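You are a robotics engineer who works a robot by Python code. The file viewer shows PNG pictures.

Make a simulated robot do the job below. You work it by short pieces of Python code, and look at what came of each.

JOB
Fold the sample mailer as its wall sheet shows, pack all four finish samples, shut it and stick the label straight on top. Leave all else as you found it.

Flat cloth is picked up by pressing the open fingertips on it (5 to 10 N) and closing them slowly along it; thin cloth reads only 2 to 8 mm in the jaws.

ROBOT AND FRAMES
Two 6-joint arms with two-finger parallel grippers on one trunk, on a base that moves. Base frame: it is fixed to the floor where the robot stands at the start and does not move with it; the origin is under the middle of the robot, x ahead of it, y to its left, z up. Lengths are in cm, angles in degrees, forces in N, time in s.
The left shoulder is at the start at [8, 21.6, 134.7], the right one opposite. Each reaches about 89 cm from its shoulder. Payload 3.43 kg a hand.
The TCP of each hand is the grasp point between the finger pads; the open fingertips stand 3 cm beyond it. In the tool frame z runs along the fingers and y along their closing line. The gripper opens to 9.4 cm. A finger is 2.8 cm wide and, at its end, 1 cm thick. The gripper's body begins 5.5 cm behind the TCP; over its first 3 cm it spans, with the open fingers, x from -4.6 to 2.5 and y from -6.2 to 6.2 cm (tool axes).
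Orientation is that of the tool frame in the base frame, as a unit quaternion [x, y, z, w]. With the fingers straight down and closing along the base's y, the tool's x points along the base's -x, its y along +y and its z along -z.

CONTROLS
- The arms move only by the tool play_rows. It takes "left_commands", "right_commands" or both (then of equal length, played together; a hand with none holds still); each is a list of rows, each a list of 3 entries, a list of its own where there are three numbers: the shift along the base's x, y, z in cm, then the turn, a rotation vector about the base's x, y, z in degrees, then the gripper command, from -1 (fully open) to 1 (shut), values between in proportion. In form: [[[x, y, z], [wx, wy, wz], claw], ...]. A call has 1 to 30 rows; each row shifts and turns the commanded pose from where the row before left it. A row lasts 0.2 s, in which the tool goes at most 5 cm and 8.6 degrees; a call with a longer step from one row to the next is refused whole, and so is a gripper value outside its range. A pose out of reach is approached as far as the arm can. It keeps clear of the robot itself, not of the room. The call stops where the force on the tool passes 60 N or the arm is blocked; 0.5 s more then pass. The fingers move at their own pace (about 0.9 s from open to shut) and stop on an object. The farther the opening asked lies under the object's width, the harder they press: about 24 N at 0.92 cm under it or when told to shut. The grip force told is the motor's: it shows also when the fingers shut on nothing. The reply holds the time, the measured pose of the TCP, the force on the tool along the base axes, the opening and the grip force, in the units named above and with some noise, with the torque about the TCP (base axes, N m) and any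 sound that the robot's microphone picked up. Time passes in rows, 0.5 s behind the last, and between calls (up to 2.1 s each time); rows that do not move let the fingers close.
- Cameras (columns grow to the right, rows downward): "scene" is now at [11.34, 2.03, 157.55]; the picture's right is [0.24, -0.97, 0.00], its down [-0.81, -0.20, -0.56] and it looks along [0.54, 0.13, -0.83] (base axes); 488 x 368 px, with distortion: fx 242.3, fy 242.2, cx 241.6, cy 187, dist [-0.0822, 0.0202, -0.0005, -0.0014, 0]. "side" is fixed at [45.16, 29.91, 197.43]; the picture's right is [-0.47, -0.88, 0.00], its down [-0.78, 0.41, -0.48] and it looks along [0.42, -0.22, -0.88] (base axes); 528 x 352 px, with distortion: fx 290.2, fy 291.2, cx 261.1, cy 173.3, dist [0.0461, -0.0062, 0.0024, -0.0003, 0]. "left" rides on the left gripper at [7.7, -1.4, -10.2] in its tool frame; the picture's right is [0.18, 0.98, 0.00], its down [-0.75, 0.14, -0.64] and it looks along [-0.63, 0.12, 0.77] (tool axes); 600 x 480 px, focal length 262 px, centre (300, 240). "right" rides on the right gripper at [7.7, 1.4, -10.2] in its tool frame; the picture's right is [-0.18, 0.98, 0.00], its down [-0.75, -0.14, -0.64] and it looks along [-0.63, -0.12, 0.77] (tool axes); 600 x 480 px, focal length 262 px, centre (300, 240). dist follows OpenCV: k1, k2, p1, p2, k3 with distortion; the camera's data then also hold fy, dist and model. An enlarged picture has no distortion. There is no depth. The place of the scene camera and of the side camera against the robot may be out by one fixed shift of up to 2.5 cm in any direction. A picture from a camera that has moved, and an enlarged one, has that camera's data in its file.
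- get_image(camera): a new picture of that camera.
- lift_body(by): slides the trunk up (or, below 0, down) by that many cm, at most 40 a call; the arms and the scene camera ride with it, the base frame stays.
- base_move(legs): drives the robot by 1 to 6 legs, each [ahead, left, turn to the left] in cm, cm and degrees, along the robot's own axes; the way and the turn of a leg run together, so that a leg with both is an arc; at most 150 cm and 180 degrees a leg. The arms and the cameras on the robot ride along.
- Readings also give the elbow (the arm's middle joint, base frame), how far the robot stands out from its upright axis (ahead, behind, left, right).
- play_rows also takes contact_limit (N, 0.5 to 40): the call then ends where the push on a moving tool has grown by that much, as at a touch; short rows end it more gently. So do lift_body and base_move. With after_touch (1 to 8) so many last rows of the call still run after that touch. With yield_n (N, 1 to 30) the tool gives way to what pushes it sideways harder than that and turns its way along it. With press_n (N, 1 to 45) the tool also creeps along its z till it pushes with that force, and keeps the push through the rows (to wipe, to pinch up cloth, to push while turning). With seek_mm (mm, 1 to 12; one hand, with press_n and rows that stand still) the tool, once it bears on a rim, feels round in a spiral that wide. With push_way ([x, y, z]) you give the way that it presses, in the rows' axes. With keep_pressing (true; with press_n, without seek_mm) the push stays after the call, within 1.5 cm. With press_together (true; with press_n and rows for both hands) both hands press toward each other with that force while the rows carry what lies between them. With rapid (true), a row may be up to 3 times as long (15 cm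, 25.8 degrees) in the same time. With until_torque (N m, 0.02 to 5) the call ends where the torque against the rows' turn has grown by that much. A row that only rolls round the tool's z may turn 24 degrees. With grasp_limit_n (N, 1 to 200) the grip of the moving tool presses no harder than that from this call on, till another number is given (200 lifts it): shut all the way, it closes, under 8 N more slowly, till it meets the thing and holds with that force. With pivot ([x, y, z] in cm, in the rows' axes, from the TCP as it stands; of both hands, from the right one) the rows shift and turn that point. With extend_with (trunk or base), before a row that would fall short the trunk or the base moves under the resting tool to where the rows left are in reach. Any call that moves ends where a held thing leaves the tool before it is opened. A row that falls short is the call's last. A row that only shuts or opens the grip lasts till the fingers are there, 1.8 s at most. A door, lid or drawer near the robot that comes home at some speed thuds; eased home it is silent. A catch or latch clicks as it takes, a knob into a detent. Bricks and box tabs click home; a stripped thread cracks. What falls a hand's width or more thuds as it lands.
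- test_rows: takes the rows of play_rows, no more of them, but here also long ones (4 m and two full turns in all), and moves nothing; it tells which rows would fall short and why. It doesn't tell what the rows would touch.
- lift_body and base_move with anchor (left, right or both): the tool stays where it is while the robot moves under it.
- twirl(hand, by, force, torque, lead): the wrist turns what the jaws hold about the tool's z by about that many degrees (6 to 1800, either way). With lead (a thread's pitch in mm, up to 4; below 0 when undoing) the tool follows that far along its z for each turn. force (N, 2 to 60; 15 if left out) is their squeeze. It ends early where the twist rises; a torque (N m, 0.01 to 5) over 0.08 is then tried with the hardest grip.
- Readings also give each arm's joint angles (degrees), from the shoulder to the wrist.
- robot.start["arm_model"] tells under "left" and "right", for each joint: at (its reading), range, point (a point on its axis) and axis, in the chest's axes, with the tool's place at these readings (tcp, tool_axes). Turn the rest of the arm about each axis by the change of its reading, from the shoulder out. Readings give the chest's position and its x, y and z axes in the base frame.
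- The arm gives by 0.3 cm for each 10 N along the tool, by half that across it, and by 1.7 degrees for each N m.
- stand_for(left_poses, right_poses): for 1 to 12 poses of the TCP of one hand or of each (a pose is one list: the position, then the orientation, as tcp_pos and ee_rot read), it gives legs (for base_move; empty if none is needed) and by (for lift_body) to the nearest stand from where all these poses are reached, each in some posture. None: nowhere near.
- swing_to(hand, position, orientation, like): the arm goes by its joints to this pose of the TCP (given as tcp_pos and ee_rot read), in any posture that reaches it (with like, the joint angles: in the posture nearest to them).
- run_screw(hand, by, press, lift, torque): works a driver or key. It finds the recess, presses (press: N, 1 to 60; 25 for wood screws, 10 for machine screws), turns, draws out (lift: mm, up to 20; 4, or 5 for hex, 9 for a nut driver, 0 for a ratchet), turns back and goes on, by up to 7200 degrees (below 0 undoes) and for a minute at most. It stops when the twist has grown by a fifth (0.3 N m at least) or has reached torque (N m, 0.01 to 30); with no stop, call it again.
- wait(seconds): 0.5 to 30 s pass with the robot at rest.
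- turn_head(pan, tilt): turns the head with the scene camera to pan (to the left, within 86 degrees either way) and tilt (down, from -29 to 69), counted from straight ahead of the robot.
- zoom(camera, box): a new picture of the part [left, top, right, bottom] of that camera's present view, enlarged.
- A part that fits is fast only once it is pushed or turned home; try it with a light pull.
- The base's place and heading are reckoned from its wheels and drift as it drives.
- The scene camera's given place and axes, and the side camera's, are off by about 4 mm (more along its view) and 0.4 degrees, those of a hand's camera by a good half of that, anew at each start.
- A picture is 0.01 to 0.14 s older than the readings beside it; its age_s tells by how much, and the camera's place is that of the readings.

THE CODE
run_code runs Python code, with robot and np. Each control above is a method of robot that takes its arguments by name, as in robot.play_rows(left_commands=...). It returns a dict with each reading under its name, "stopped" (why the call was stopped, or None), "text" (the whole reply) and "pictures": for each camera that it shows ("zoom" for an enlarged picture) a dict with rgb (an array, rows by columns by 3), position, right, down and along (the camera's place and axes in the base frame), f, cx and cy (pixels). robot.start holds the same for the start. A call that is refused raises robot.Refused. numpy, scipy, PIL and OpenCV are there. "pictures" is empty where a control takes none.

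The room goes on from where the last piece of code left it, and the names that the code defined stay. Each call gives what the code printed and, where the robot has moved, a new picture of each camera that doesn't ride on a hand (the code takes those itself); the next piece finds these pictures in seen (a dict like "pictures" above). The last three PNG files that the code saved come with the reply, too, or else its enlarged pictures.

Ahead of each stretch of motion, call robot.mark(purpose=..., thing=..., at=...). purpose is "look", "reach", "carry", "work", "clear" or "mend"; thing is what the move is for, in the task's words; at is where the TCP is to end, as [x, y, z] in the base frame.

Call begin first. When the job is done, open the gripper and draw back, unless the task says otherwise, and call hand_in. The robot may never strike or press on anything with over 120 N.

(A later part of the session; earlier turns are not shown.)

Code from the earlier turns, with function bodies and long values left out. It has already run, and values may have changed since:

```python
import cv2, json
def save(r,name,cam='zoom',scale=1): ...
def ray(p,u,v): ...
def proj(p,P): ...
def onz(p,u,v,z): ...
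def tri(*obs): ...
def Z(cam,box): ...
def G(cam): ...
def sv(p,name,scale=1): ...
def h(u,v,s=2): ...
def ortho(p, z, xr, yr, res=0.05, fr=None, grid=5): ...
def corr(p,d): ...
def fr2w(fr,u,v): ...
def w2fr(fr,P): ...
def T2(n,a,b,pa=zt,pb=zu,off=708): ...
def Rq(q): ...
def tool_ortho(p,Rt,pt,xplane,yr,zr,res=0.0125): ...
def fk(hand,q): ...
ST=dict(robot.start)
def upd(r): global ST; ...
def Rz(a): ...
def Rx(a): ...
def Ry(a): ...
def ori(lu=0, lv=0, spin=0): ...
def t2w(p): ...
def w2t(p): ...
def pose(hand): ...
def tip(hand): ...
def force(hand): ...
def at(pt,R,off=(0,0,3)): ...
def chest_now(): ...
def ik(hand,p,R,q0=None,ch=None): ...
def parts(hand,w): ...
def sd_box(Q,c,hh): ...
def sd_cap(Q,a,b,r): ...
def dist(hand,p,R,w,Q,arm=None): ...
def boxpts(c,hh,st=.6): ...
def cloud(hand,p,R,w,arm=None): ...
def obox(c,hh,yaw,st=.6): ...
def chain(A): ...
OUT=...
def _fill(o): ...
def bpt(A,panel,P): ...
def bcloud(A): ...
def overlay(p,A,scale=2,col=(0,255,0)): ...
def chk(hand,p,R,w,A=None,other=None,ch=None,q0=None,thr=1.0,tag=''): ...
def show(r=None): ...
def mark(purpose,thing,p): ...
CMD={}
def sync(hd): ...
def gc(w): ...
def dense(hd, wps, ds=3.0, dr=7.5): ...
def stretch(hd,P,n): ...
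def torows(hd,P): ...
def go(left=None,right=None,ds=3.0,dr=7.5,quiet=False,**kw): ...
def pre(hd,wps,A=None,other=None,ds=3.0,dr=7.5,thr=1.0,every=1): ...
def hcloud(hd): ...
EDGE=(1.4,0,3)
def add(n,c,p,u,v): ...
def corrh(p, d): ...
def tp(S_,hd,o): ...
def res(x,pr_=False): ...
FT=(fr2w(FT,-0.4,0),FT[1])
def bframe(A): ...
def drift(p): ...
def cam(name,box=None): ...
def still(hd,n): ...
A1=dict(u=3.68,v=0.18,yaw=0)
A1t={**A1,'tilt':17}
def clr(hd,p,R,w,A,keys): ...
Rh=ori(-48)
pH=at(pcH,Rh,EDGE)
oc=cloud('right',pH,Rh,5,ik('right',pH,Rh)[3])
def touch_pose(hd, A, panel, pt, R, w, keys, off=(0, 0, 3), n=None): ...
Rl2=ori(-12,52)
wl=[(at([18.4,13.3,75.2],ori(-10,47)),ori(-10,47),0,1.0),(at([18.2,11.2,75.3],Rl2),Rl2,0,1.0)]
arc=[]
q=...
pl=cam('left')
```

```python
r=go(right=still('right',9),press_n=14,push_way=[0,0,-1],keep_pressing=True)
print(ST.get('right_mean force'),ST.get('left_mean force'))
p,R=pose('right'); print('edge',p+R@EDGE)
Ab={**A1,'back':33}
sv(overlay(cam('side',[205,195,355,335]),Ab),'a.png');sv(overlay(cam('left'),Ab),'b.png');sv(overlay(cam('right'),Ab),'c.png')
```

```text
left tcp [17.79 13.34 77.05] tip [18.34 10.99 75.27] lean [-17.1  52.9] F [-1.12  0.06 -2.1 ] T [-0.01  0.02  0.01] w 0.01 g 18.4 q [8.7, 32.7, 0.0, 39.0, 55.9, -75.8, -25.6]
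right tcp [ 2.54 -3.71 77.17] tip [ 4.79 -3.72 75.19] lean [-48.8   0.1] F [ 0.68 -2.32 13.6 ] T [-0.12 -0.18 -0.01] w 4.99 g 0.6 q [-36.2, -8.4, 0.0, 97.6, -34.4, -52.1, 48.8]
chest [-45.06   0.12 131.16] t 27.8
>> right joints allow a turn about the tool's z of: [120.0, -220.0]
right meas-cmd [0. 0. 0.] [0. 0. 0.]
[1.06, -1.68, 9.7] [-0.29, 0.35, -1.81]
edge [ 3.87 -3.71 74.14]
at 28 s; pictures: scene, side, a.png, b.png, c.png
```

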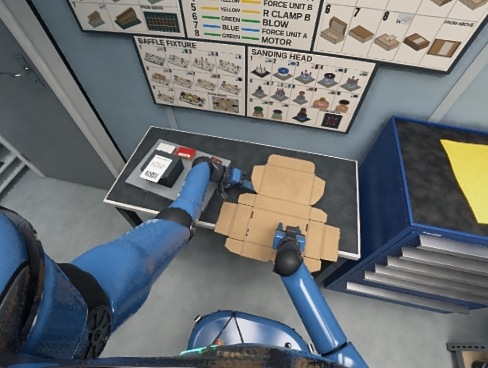

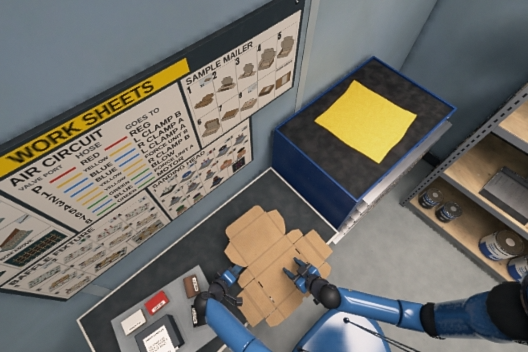

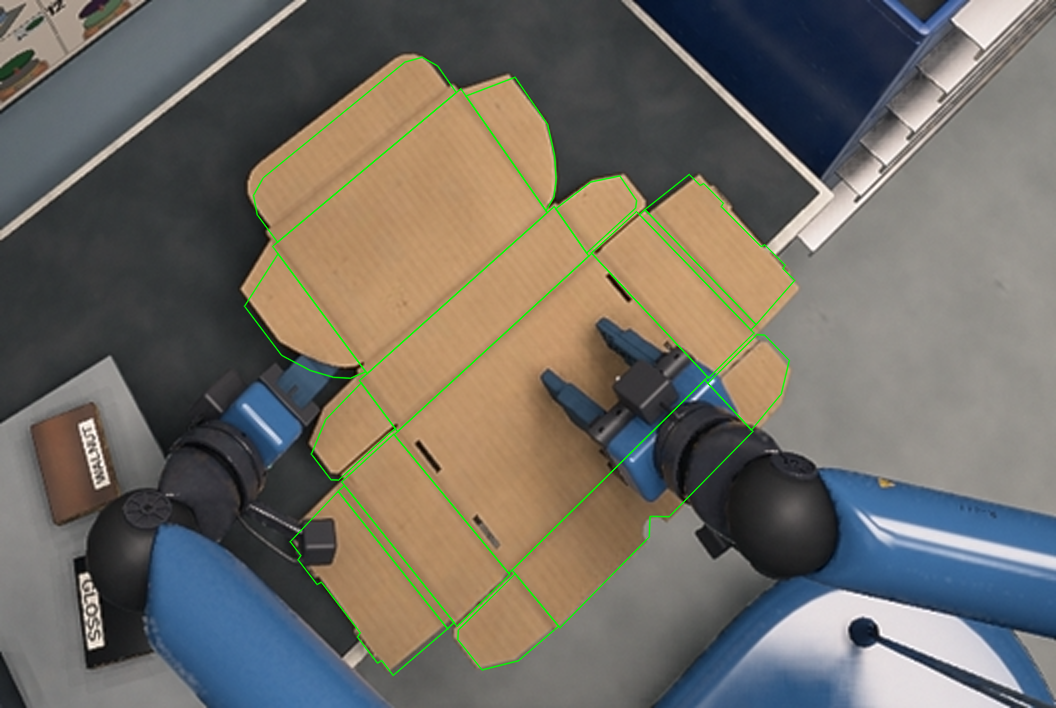

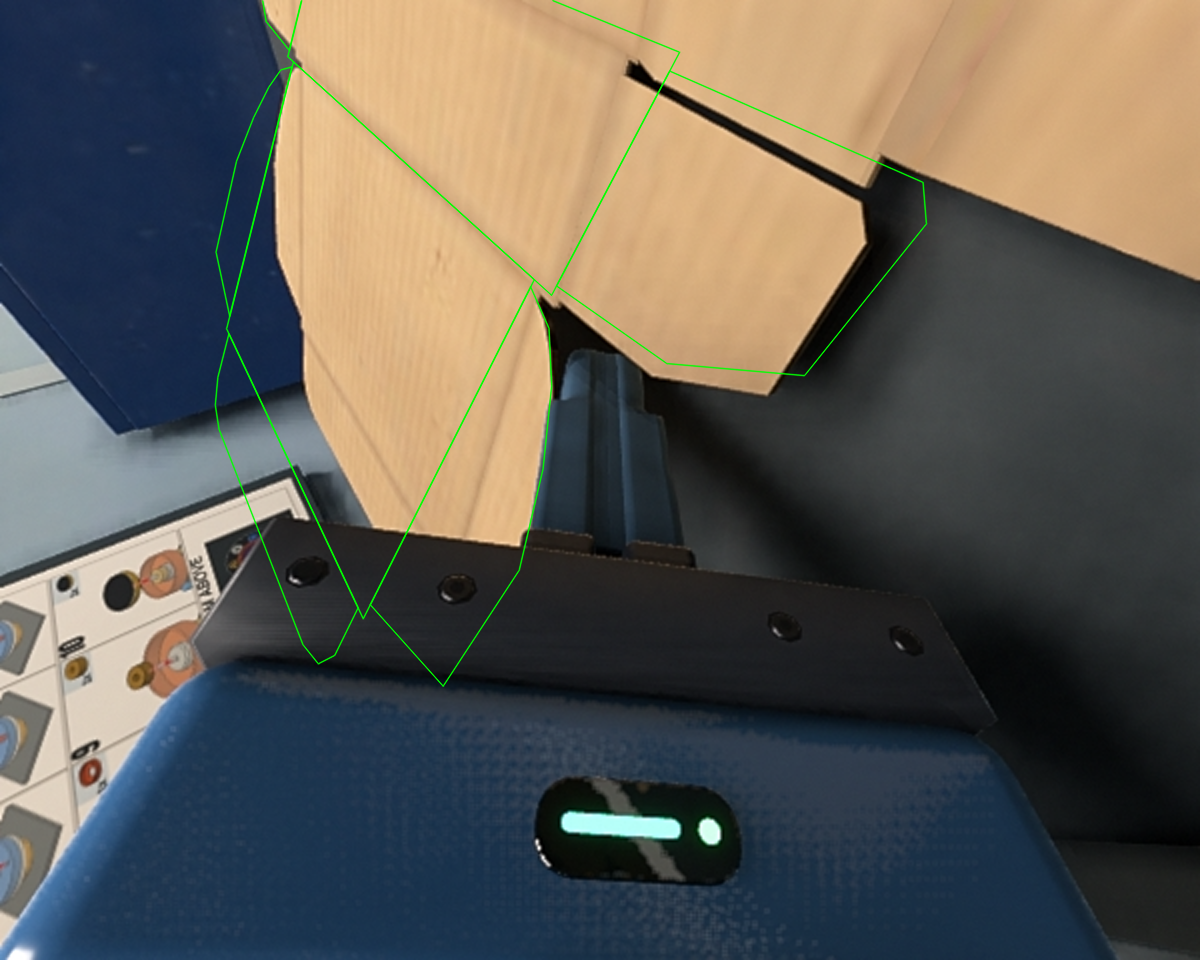

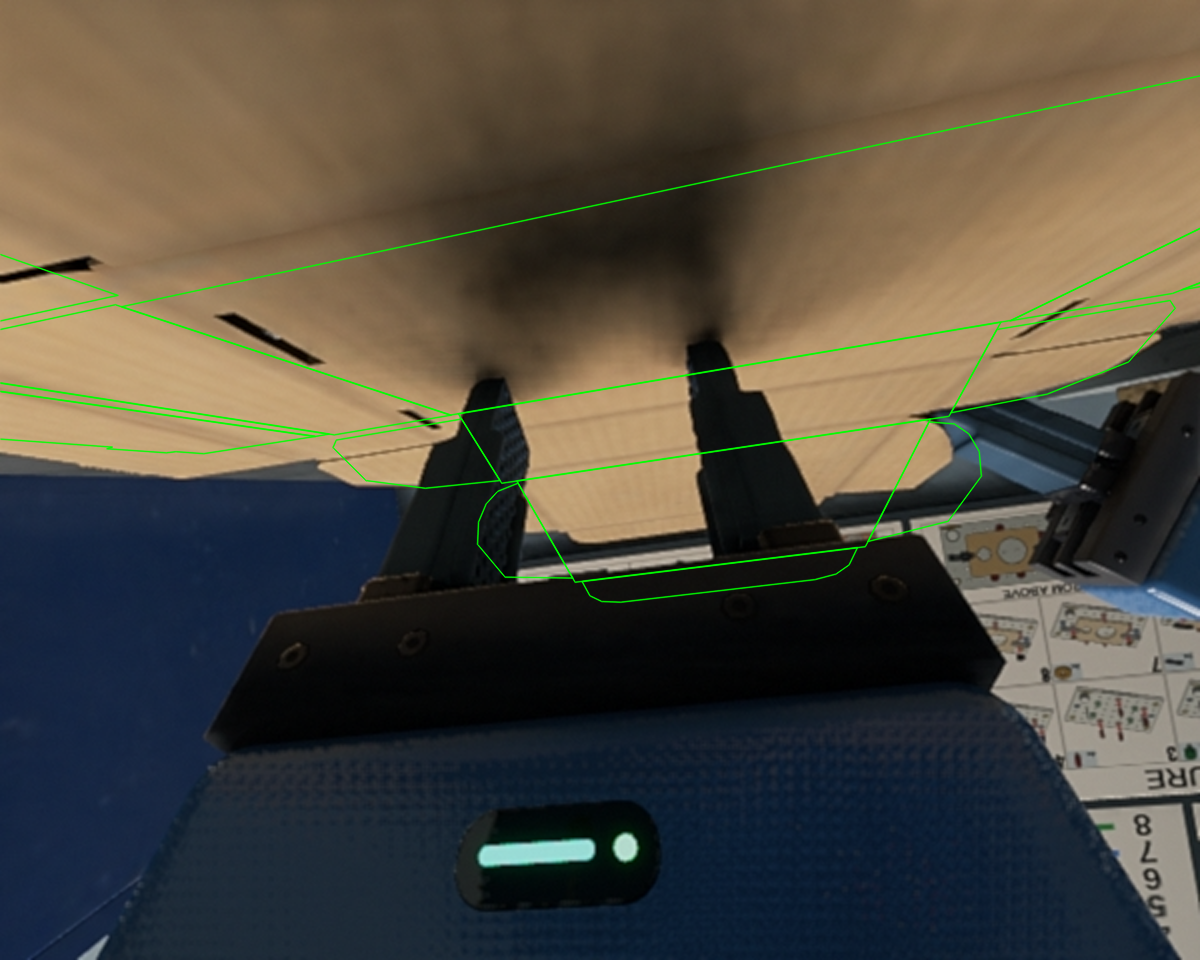

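```python
from scipy import ndimage as ndi
def tcam(p):
    q=dict(p); W=Rz(-FT[1]); q['position']=w2t(p['position'])
    for k in ('right','down','along'): q[k]=W@p[k]
    return q
def edgemaps(p):
    im=cv2.GaussianBlur(p['rgb'],(0,0),1.0).astype(np.float32); hsv=cv2.cvtColor(cv2.GaussianBlur(p['rgb'],(0,0),1.0),cv2.COLOR_RGB2HSV)
    card=(hsv[...,0]>8)&(hsv[...,0]<22)&(hsv[...,1]>55)&(hsv[...,2]>35); near=ndi.binary_dilation(card,iterations=3)
    g=np.log(im[...,0]+20); gx=cv2.Sobel(g,cv2.CV_32F,1,0); gy=cv2.Sobel(g,cv2.CV_32F,0,1)
    E=cv2.Canny((gx*400).astype(np.int16),(gy*400).astype(np.int16),35,70,L2gradient=True)>0; E&=near
    an=np.arctan2(gy,gx)%np.pi; DT=[]
    for b in range(12):
        d=np.abs((an-b*np.pi/12+np.pi/2)%np.pi-np.pi/2); m=E&(d<np.radians(16)); DT.append(ndi.distance_transform_edt(~m) if m.any() else np.full(E.shape,99.))
    return np.array(DT,np.float32)
def _samp(o):
    o=np.array(o,float); P=[];Tn=[]
    for a,b in zip(o,np.roll(o,-1,0)):
        L=np.linalg.norm(b-a); n=max(1,int(L/.5))
        for t in (np.arange(n)+.5)/n: P.append([*(a+(b-a)*t),0]); Tn.append([*((b-a)/L),0])
    return np.array(P),np.array(Tn)
SAMP={k:_samp(o) for k,o in OUT.items()}
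_sl=[_samp([(a,s*10.28),(b,s*10.28)]) for s in(1,-1) for a,b in((2.1,5),(-5,-2.1))]
SAMP['base']=(np.vstack([SAMP['base'][0]]+[x[0] for x in _sl]),np.vstack([SAMP['base'][1]]+[x[1] for x in _sl]))
def inpoly(Q,o):
    o=np.array(o); x,y=Q[:,0:1],Q[:,1:2]; a=o; b=np.roll(o,-1,0)
    c=((a[:,1]>y)!=(b[:,1]>y))&(x<(b[:,0]-a[:,0])*(y-a[:,1])/(b[:,1]-a[:,1]+1e-12)+a[:,0]); return c.sum(1)%2==1
def mpts(A):
    R,t=bframe(A); T=chain(A); P=[];Tn=[]
    for k in OUT: M=R@T[k][0]; P.append(SAMP[k][0]@M.T+R@T[k][1]+t); Tn.append(SAMP[k][1]@M.T)
    return np.vstack(P),np.vstack(Tn)
PID=np.concatenate([[k]*len(SAMP[k][0]) for k in OUT])
def robocc(q,P):
    o=q['position']; occ=np.zeros(len(P),bool); D=o-P; Ln=np.linalg.norm(D,axis=1); D=D/Ln[:,None]
    for hd in ('left','right'):
        p,R=pose(hd); arm=ik(hd,p,R)[3]; Pl=(P-p)@R; Dl=D@R
        for n,(c,hh) in parts(hd,ST[hd+'_width']).items():
            c=np.array(c,float); hh=np.array(hh,float)
            if n in('body','hous'): c[0]=0; hh[0]=2.6
            if n in('cam','stalk') and np.linalg.norm(o-p)<15: continue
            t1=(c-hh-.1-Pl)/(Dl+1e-9); t2=(c+hh+.1-Pl)/(Dl+1e-9); a=np.minimum(t1,t2).max(1); b=np.maximum(t1,t2).min(1); occ|=(a<b)&(b>0)&(a<Ln)
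        for a,b in ((p-14*R[:,2],arm[5]),(arm[5],arm[3])):
            for s in np.linspace(0,1,12):
                C=a+(b-a)*s; t=np.clip(((C-P)*D).sum(1),0,Ln); occ|=np.linalg.norm(P+D*t[:,None]-C,axis=1)<4.6
    return occ
def visible(q,A,ro=True):
    P,_=mpts(A); o=q['position']; R,t=bframe(A); T=chain(A); v=np.ones(len(P),bool)
    for k in OUT:
        M=R@T[k][0]; c=R@T[k][1]+t; Mi=np.linalg.inv(M); Pl=(P-c)@Mi.T; ol=Mi@(o-c)
        s=Pl[:,2]/(Pl[:,2]-ol[2]+1e-9); X=Pl+(ol-Pl)*s[:,None]; hit=(s*np.linalg.norm(ol-Pl,axis=1)>.35)&(s<1)&(np.abs(Pl[:,2])>.1)&inpoly(X,OUT[k]); v&=~hit
    v&=((P-o)@q['along'])>2
    uv=proj(q,P); H,W=q['rgb'].shape[:2]; v&=(uv[:,0]>2)&(uv[:,0]<W-3)&(uv[:,1]>2)&(uv[:,1]<H-3)
    return v&~robocc(q,P) if ro else v
def fit(pics,A,free,rounds=((1,8),(0.4,4),(0.15,2.5)),verbose=True):
    A=dict(A); Q=[tcam(p) for p in pics]; DT=[edgemaps(p) for p in pics]
    def cost(A,V,tr):
        P,Tn=mpts(A); c=0
        for q,D,v in zip(Q,DT,V):
            if not v.any(): continue
            uv=proj(q,P[v]); d=proj(q,P[v]+.1*Tn[v])-uv; b=np.round(((np.arctan2(d[:,1],d[:,0])+np.pi/2)%np.pi)/(np.pi/12)).astype(int)%12
            x=ndi.map_coordinates(D,[b,uv[:,1],uv[:,0]],order=1,mode='nearest'); k=np.maximum(1,0.08*q['f']/np.linalg.norm(P[v]-q['position'],axis=1)); x=x/k
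            c+=(x*x/(x*x+(tr/2)**2)).sum()
        return c
    from scipy.optimize import minimize
    for sc,tr in rounds:
        V=[visible(q,A) for q in Q]
        for it in range(2):
            for k,rg in free.items():
                g=A.get(k,0)+np.linspace(-1,1,21)*rg*sc; A[k]=float(g[np.argmin([cost({**A,k:x},V,tr)+1e-3*abs(i-10) for i,x in enumerate(g)])])
        ks=list(free); x0=np.array([A[k] for k in ks]); st=np.array([free[k] for k in ks])*sc*.15
        s=minimize(lambda x:cost({**A,**dict(zip(ks,x0+x*st))},V,tr)+.02*(x@x),np.zeros(len(ks)),method='BFGS',options=dict(eps=.05,maxiter=25))
        A.update({k:float(a) for k,a in zip(ks,x0+s.x*st)})
    if verbose: print({k:round(v,2) for k,v in A.items()},'cost %.2f'%(cost(A,V,2.5)/sum(v.sum() for v in V)))
    return A
def ov(p,A,scale=2):
    im=cv2.resize(p['rgb'],None,fx=scale,fy=scale,interpolation=cv2.INTER_CUBIC); q=tcam(p); P,Tn=mpts(A); v=visible(q,A)
    a=(proj(q,P[v]-.1*Tn[v])+.5)*scale-.5; b=(proj(q,P[v]+.1*Tn[v])+.5)*scale-.5
    for x,y in zip(a,b): cv2.line(im,tuple(int(k) for k in np.round(x*16)),tuple(int(k) for k in np.round(y*16)),(0,255,0),1,cv2.LINE_AA,4)
    return im
BS=[205,195,355,335]; BC=[205,150,345,285]
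def look(): return [cam('side',BS),cam('scene',BC),cam('left'),cam('right')]
import time; t0=time.time()
P4=look(); Af=fit(P4,{**A1,'back':14,'tilt':7,'lid':2},dict(u=.5,v=.5,yaw=2,tilt=5,back=10,lid=8,dfL=15)); print(time.time()-t0)
sv(ov(P4[0],Af),'a.png'); sv(ov(P4[2],Af),'b.png'); sv(ov(P4[3],Af),'c.png')
```

```text
{'u': 3.61, 'v': -0.15, 'yaw': -1.51, 'back': 7.63, 'tilt': 7.08, 'lid': 3.4, 'dfL': 9.82} cost 0.41
11.976055145263672
at 28 s; pictures: a.png, b.png, c.png
```

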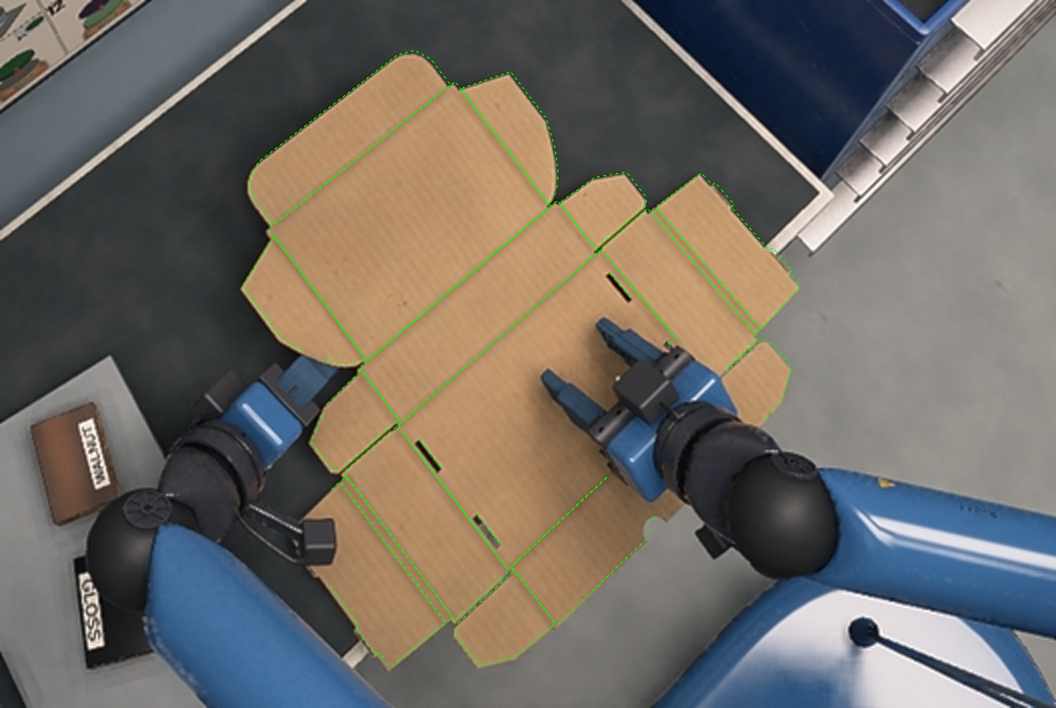

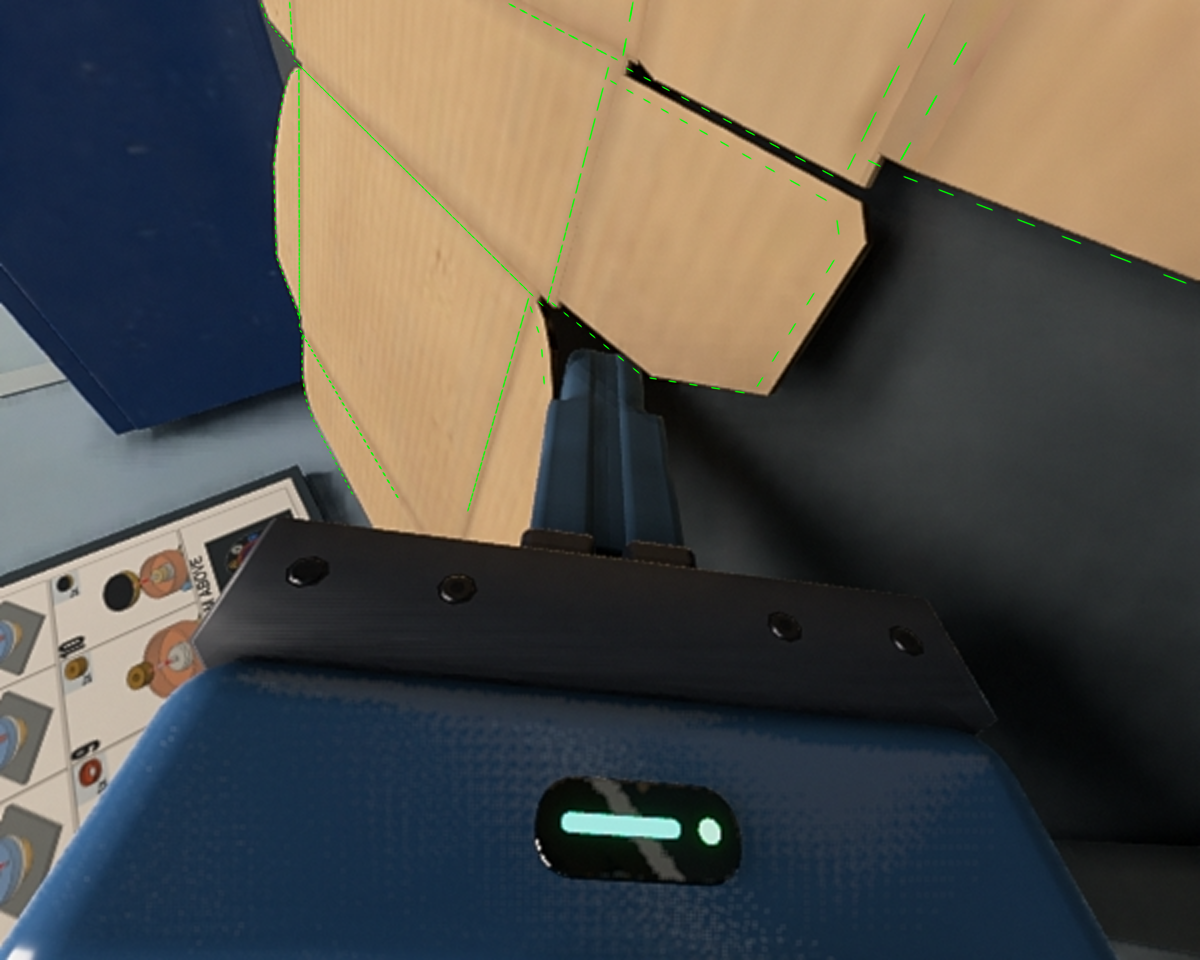

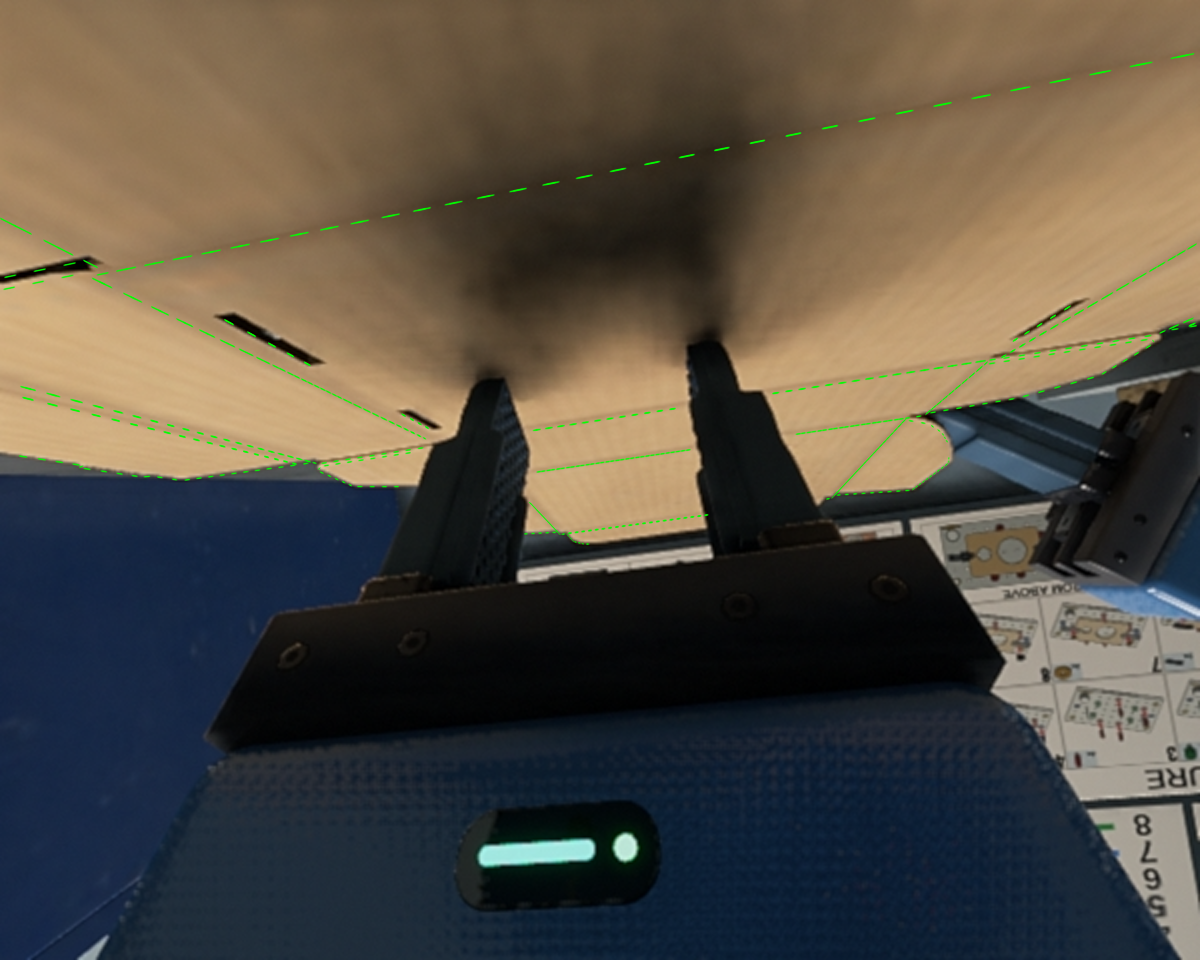

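```python
r=go(right=still('right',6),press_n=24,push_way=[0,0,-1],keep_pressing=True)
print(ST.get('right_mean force'),ST.get('left_mean force'))
p,R=pose('right'); print('edge',p+R@EDGE)
P4=look(); Af=fit(P4,{**Af,'back':16,'tilt':2,'lid':6,'dfL':18},dict(u=.5,v=.5,yaw=2,tilt=5,back=10,lid=8,dfL=15,dz=.2))
sv(ov(P4[0],Af),'a.png'); sv(ov(P4[2],Af),'b.png'); sv(ov(P4[3],Af),'c.png')
```

```text
left tcp [17.75 13.38 77.09] tip [18.3  11.03 75.31] lean [-17.4  52.9] F [-1.39  0.64 -3.5 ] T [0.06 0.02 0.  ] w 0.01 g 19.0 q [8.7, 32.7, 0.0, 38.9, 55.9, -75.7, -25.7]
right tcp [ 2.4  -3.41 76.99] tip [ 4.68 -3.41 75.04] lean [-49.4  -0.1] F [ 0.03 -0.32 23.9 ] T [-0.17 -0.3   0.02] w 4.99 g 0.1 q [-36.6, -8.3, 0.0, 96.8, -35.3, -51.2, 49.8]
chest [-45.2    0.23 131.21] t 29.2
>> right joints allow a turn about the tool's z of: [120.0, -220.0]
right meas-cmd [0. 0. 0.] [0. 0. 0.]
[0.13, -2.58, 20.38] [-1.34, -0.16, -3.97]
edge [ 3.77 -3.41 73.98]
{'u': 3.73, 'v': -0.2, 'yaw': -1.77, 'back': 13.03, 'tilt': 3.64, 'lid': 4.47, 'dfL': 14.27, 'dz': -0.06} cost 0.40
at 29 s; pictures: scene, side, a.png, b.png, c.png
```

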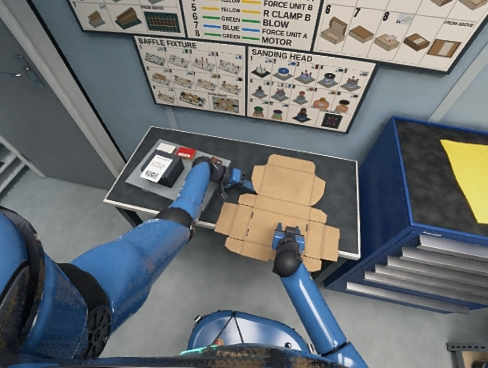

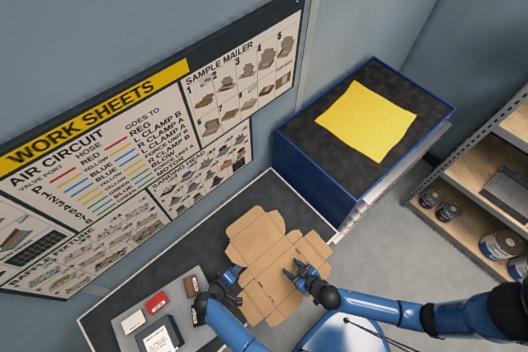

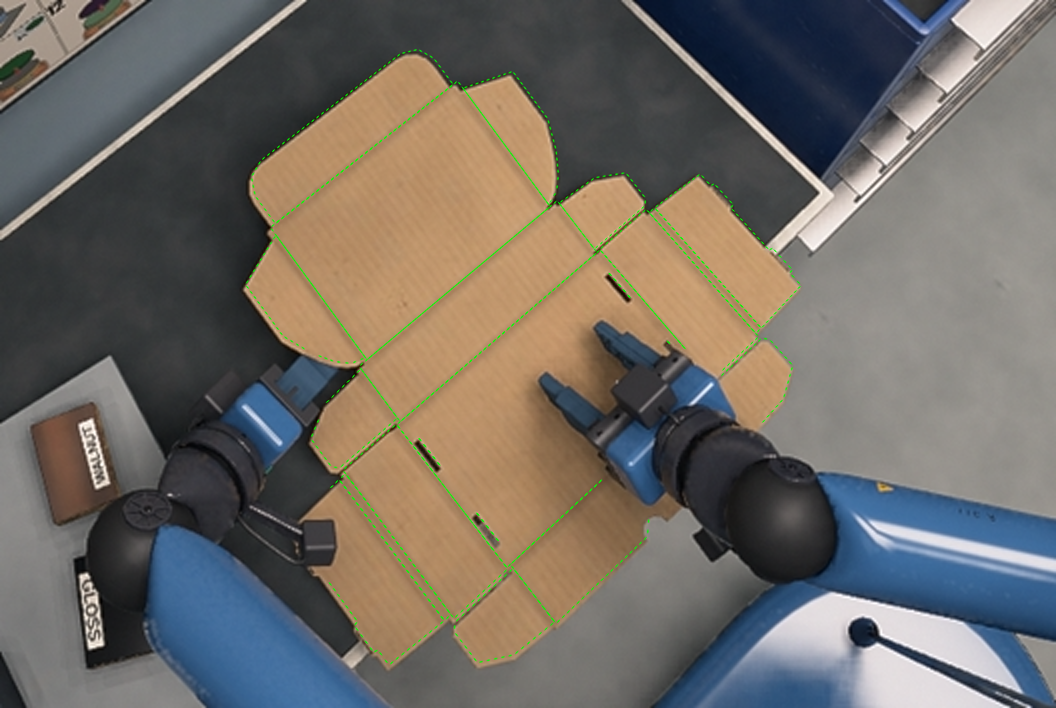

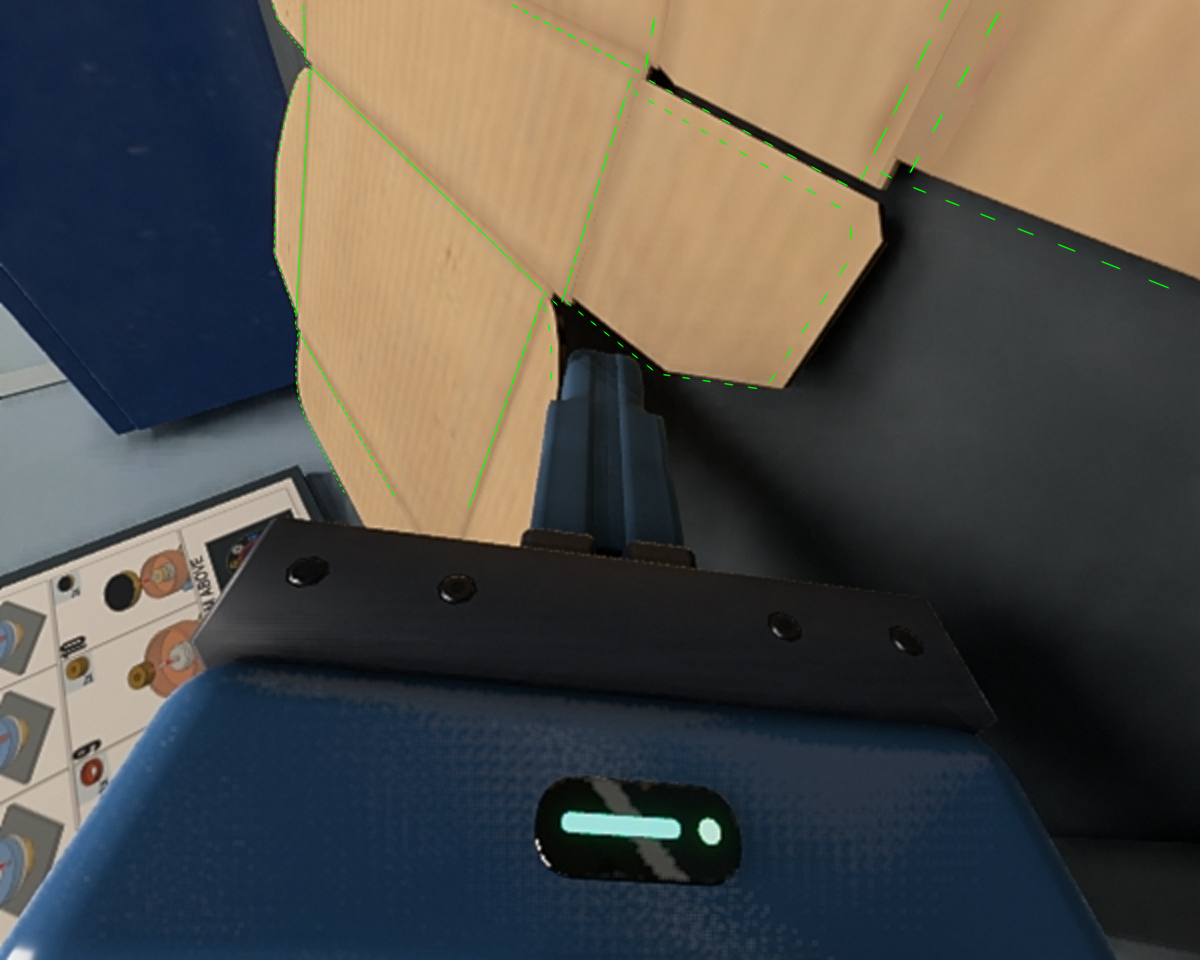

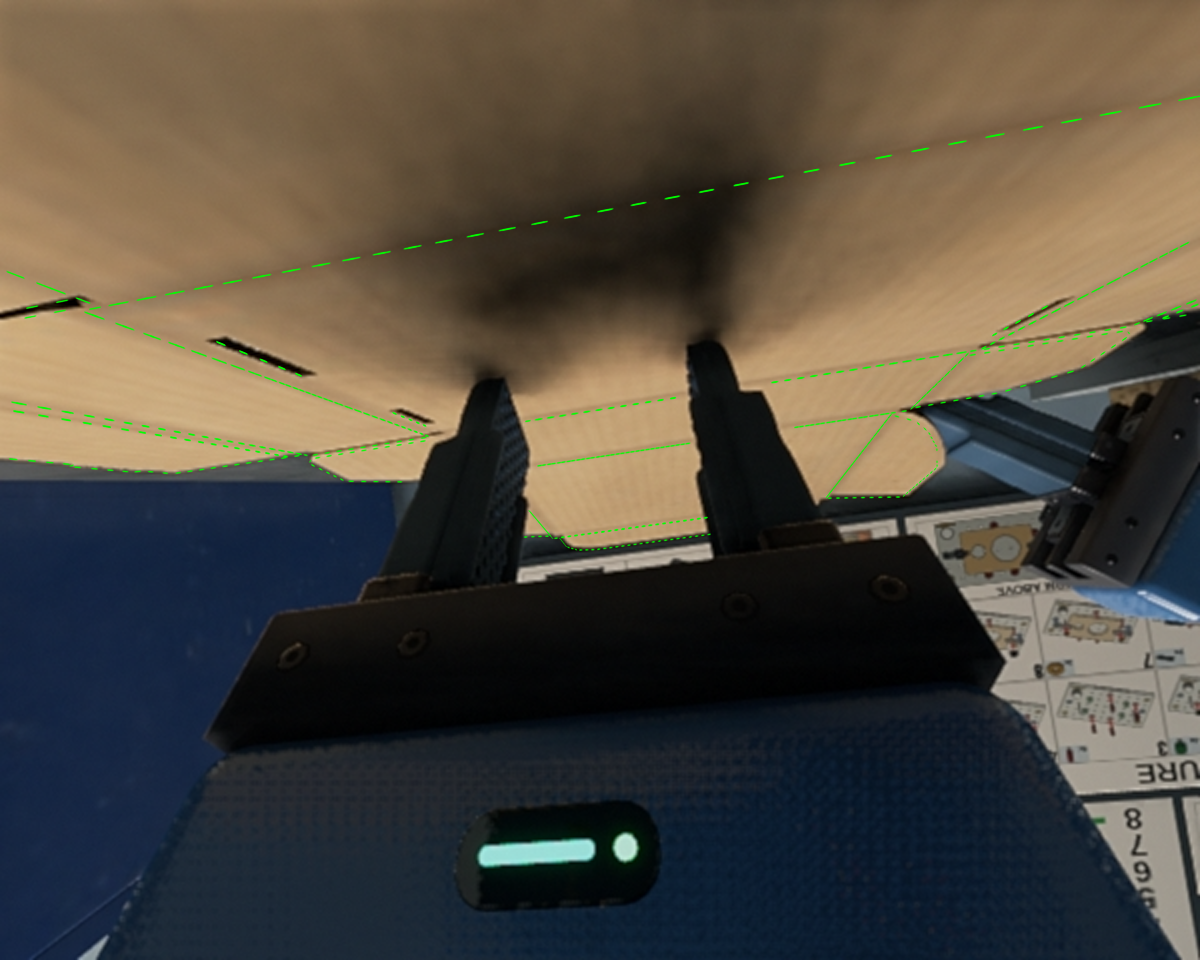

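```python
A2={**Af,'tilt':0,'dz':0}
def lid_pose(psi,r,v,lu,lv,A=A2):
    t=bpt(A,'base',[6.75+r*np.cos(np.radians(psi)),v,r*np.sin(np.radians(psi))]); R=ori(lu,lv); return (at(t,R),R,0)
t=tip('left'); print(t, lid_pose(11,7.7,11.4,-12,52)[0], pose('left')[0])
wl=[(*lid_pose(*a),1.1) for a in ((20,7.8,11.2,-11,52),(30,7.9,11.0,-9,52),(40,8.0,10.7,-6,51),(50,8.0,10.4,-2,50),(60,8.1,10.1,2,49))]
for w_,ps in zip(wl,(20,30,40,50,60)): chk('left',w_[0],w_[1],0,{**A2,'back':ps+9,'lid':7,'dfL':28},hcloud('right'),tag=str(ps),thr=.5)
```

```text
[18.3  11.03 75.31] [17.69 12.99 77.03] [17.75 13.38 77.09]
20 left q [  8  31  44  55 -78 -22] err0.0 mg37 dfL:tipb0.1,finb-0.1
30 left q [  8  31  48  54 -81 -18] err0.0 mg34 lid:tipb0.4 | dfL:tipb0.0,finb-0.3
40 left q [  7  30  52  52 -85 -13] err0.0 mg30 lid:tipb0.1 | dfL:tipb0.0,finb-0.3
50 left q [  6  30  54  50 -90  -9] err0.0 mg25 lid:tipb-0.0 | dfL:tipa0.5,tipb-0.0,finb-0.1,body0.1
60 left q [  6  30  56  48 -94  -6] err0.0 mg21 lid:tipa0.3,tipb-0.0 | dfL:tipa0.3,tipb-0.0,finb0.3,body-0.1
at 29 s; pictures: none, as the robot has not moved
```

```python
mark('work','sample mailer',wl[-1][0])
r=go(left=wl[:2],right=[(CMD['right'][0]+[0,0,-.12],CMD['right'][1],5)],quiet=True)
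show(r)
p,R=pose('right'); print('edge',p+R@EDGE)
P4=look(); Af=fit(P4,{**Af,'back':35,'tilt':3,'lid':6,'dfL':22},dict(u=.5,v=.5,yaw=2,tilt=6,back=10,lid=8,dfL=15))
sv(ov(P4[0],Af),'a.png'); sv(ov(P4[2],Af),'b.png'); sv(ov(P4[3],Af),'c.png')
```

```text
left tcp [17.31 12.91 79.48] tip [17.78 10.57 77.66] lean [-14.3  52.2] F [ 5.42  6.72 -5.5 ] T [ 0.19 -0.26  0.16] w 0.01 g 19.0 q [8.0, 30.0, 0.0, 48.8, 53.6, -80.9, -17.9]
right tcp [ 2.51 -3.35 77.29] tip [ 4.8  -3.35 75.35] lean [-49.6   0.1] F [-3.   -1.34 30.6 ] T [-0.15 -0.31 -0.15] w 4.99 g 0.4 q [-36.7, -8.4, 0.0, 97.1, -35.6, -51.4, 50.2]
chest [-45.23   0.3  131.17] t 30.4
>> left joints allow a turn about the tool's z of: [150.0, -190.0]
>> right joints allow a turn about the tool's z of: [120.0, -220.0]
edge [ 3.89 -3.34 74.28]
{'u': 3.94, 'v': -0.24, 'yaw': -2.53, 'back': 23.43, 'tilt': 5.95, 'lid': -3.96, 'dfL': 18.18, 'dz': -0.06} cost 0.43
at 31 s; pictures: scene, side, a.png, b.png, c.png
```

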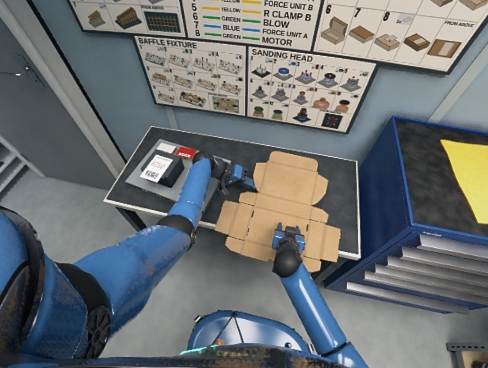

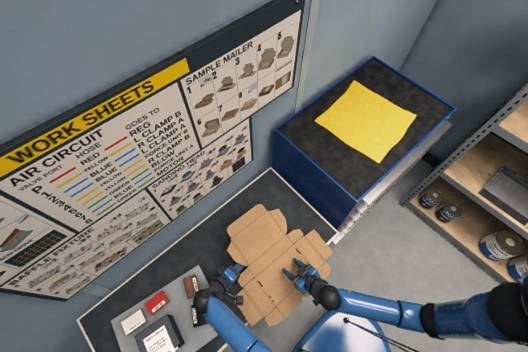

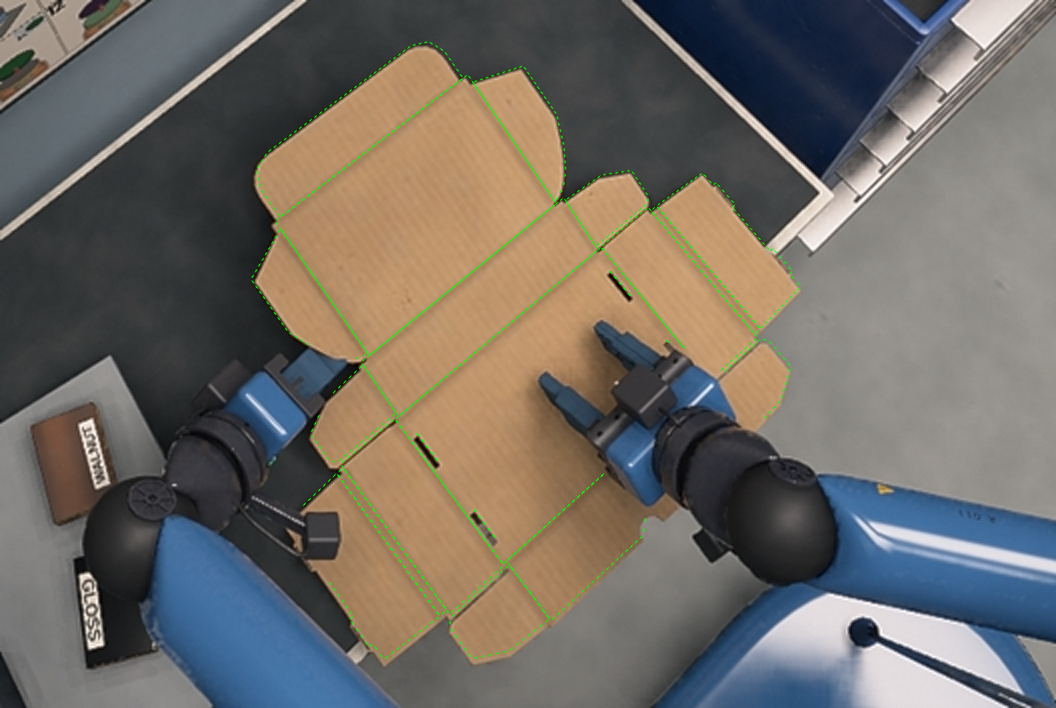

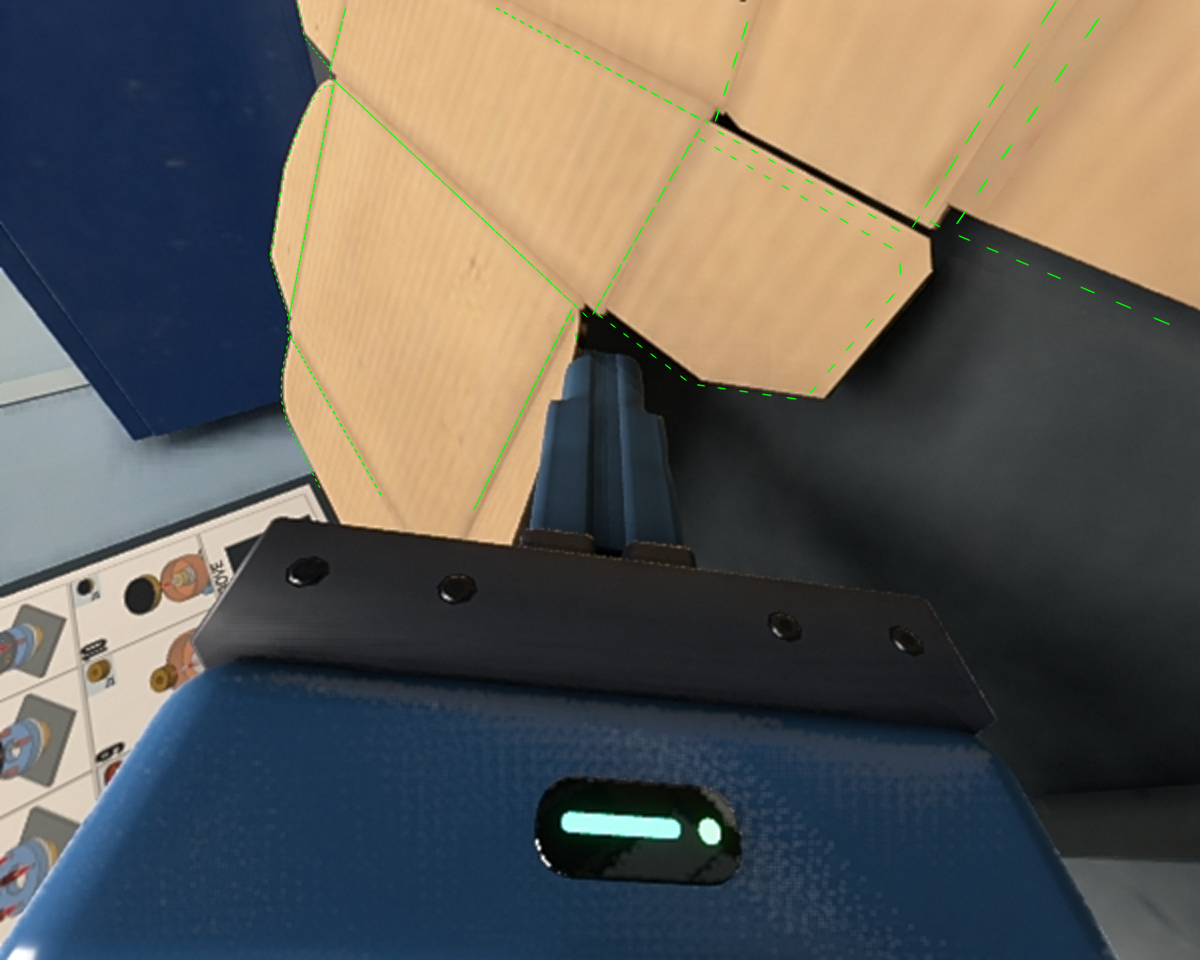

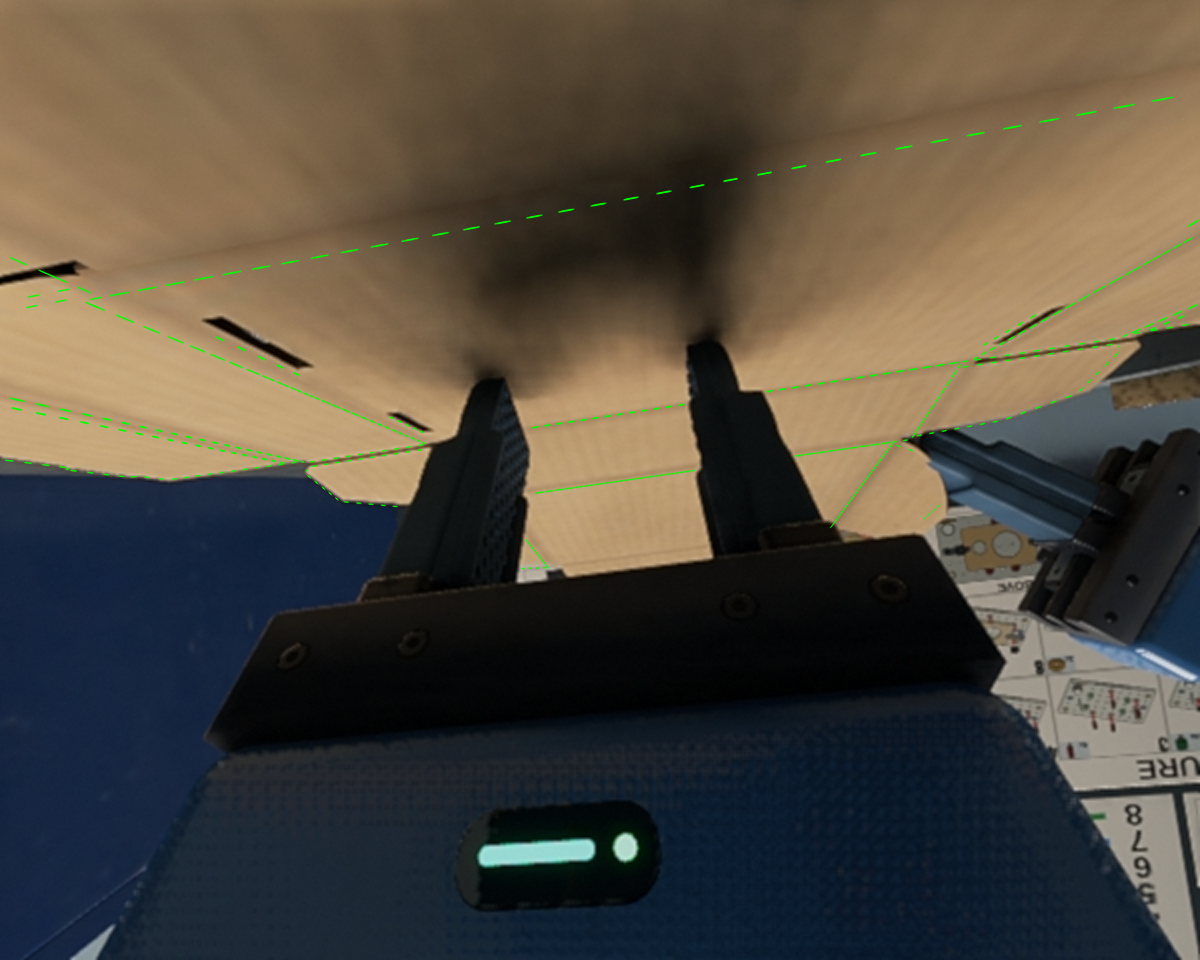

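```python
sv(cam('side',[225,245,275,290]),'a.png',2); sv(cam('right',[420,180,560,290]),'b.png',2); sv(cam('left',[230,130,370,270]),'c.png',2)
```

```text
at 31 s; pictures: a.png, b.png, c.png
```

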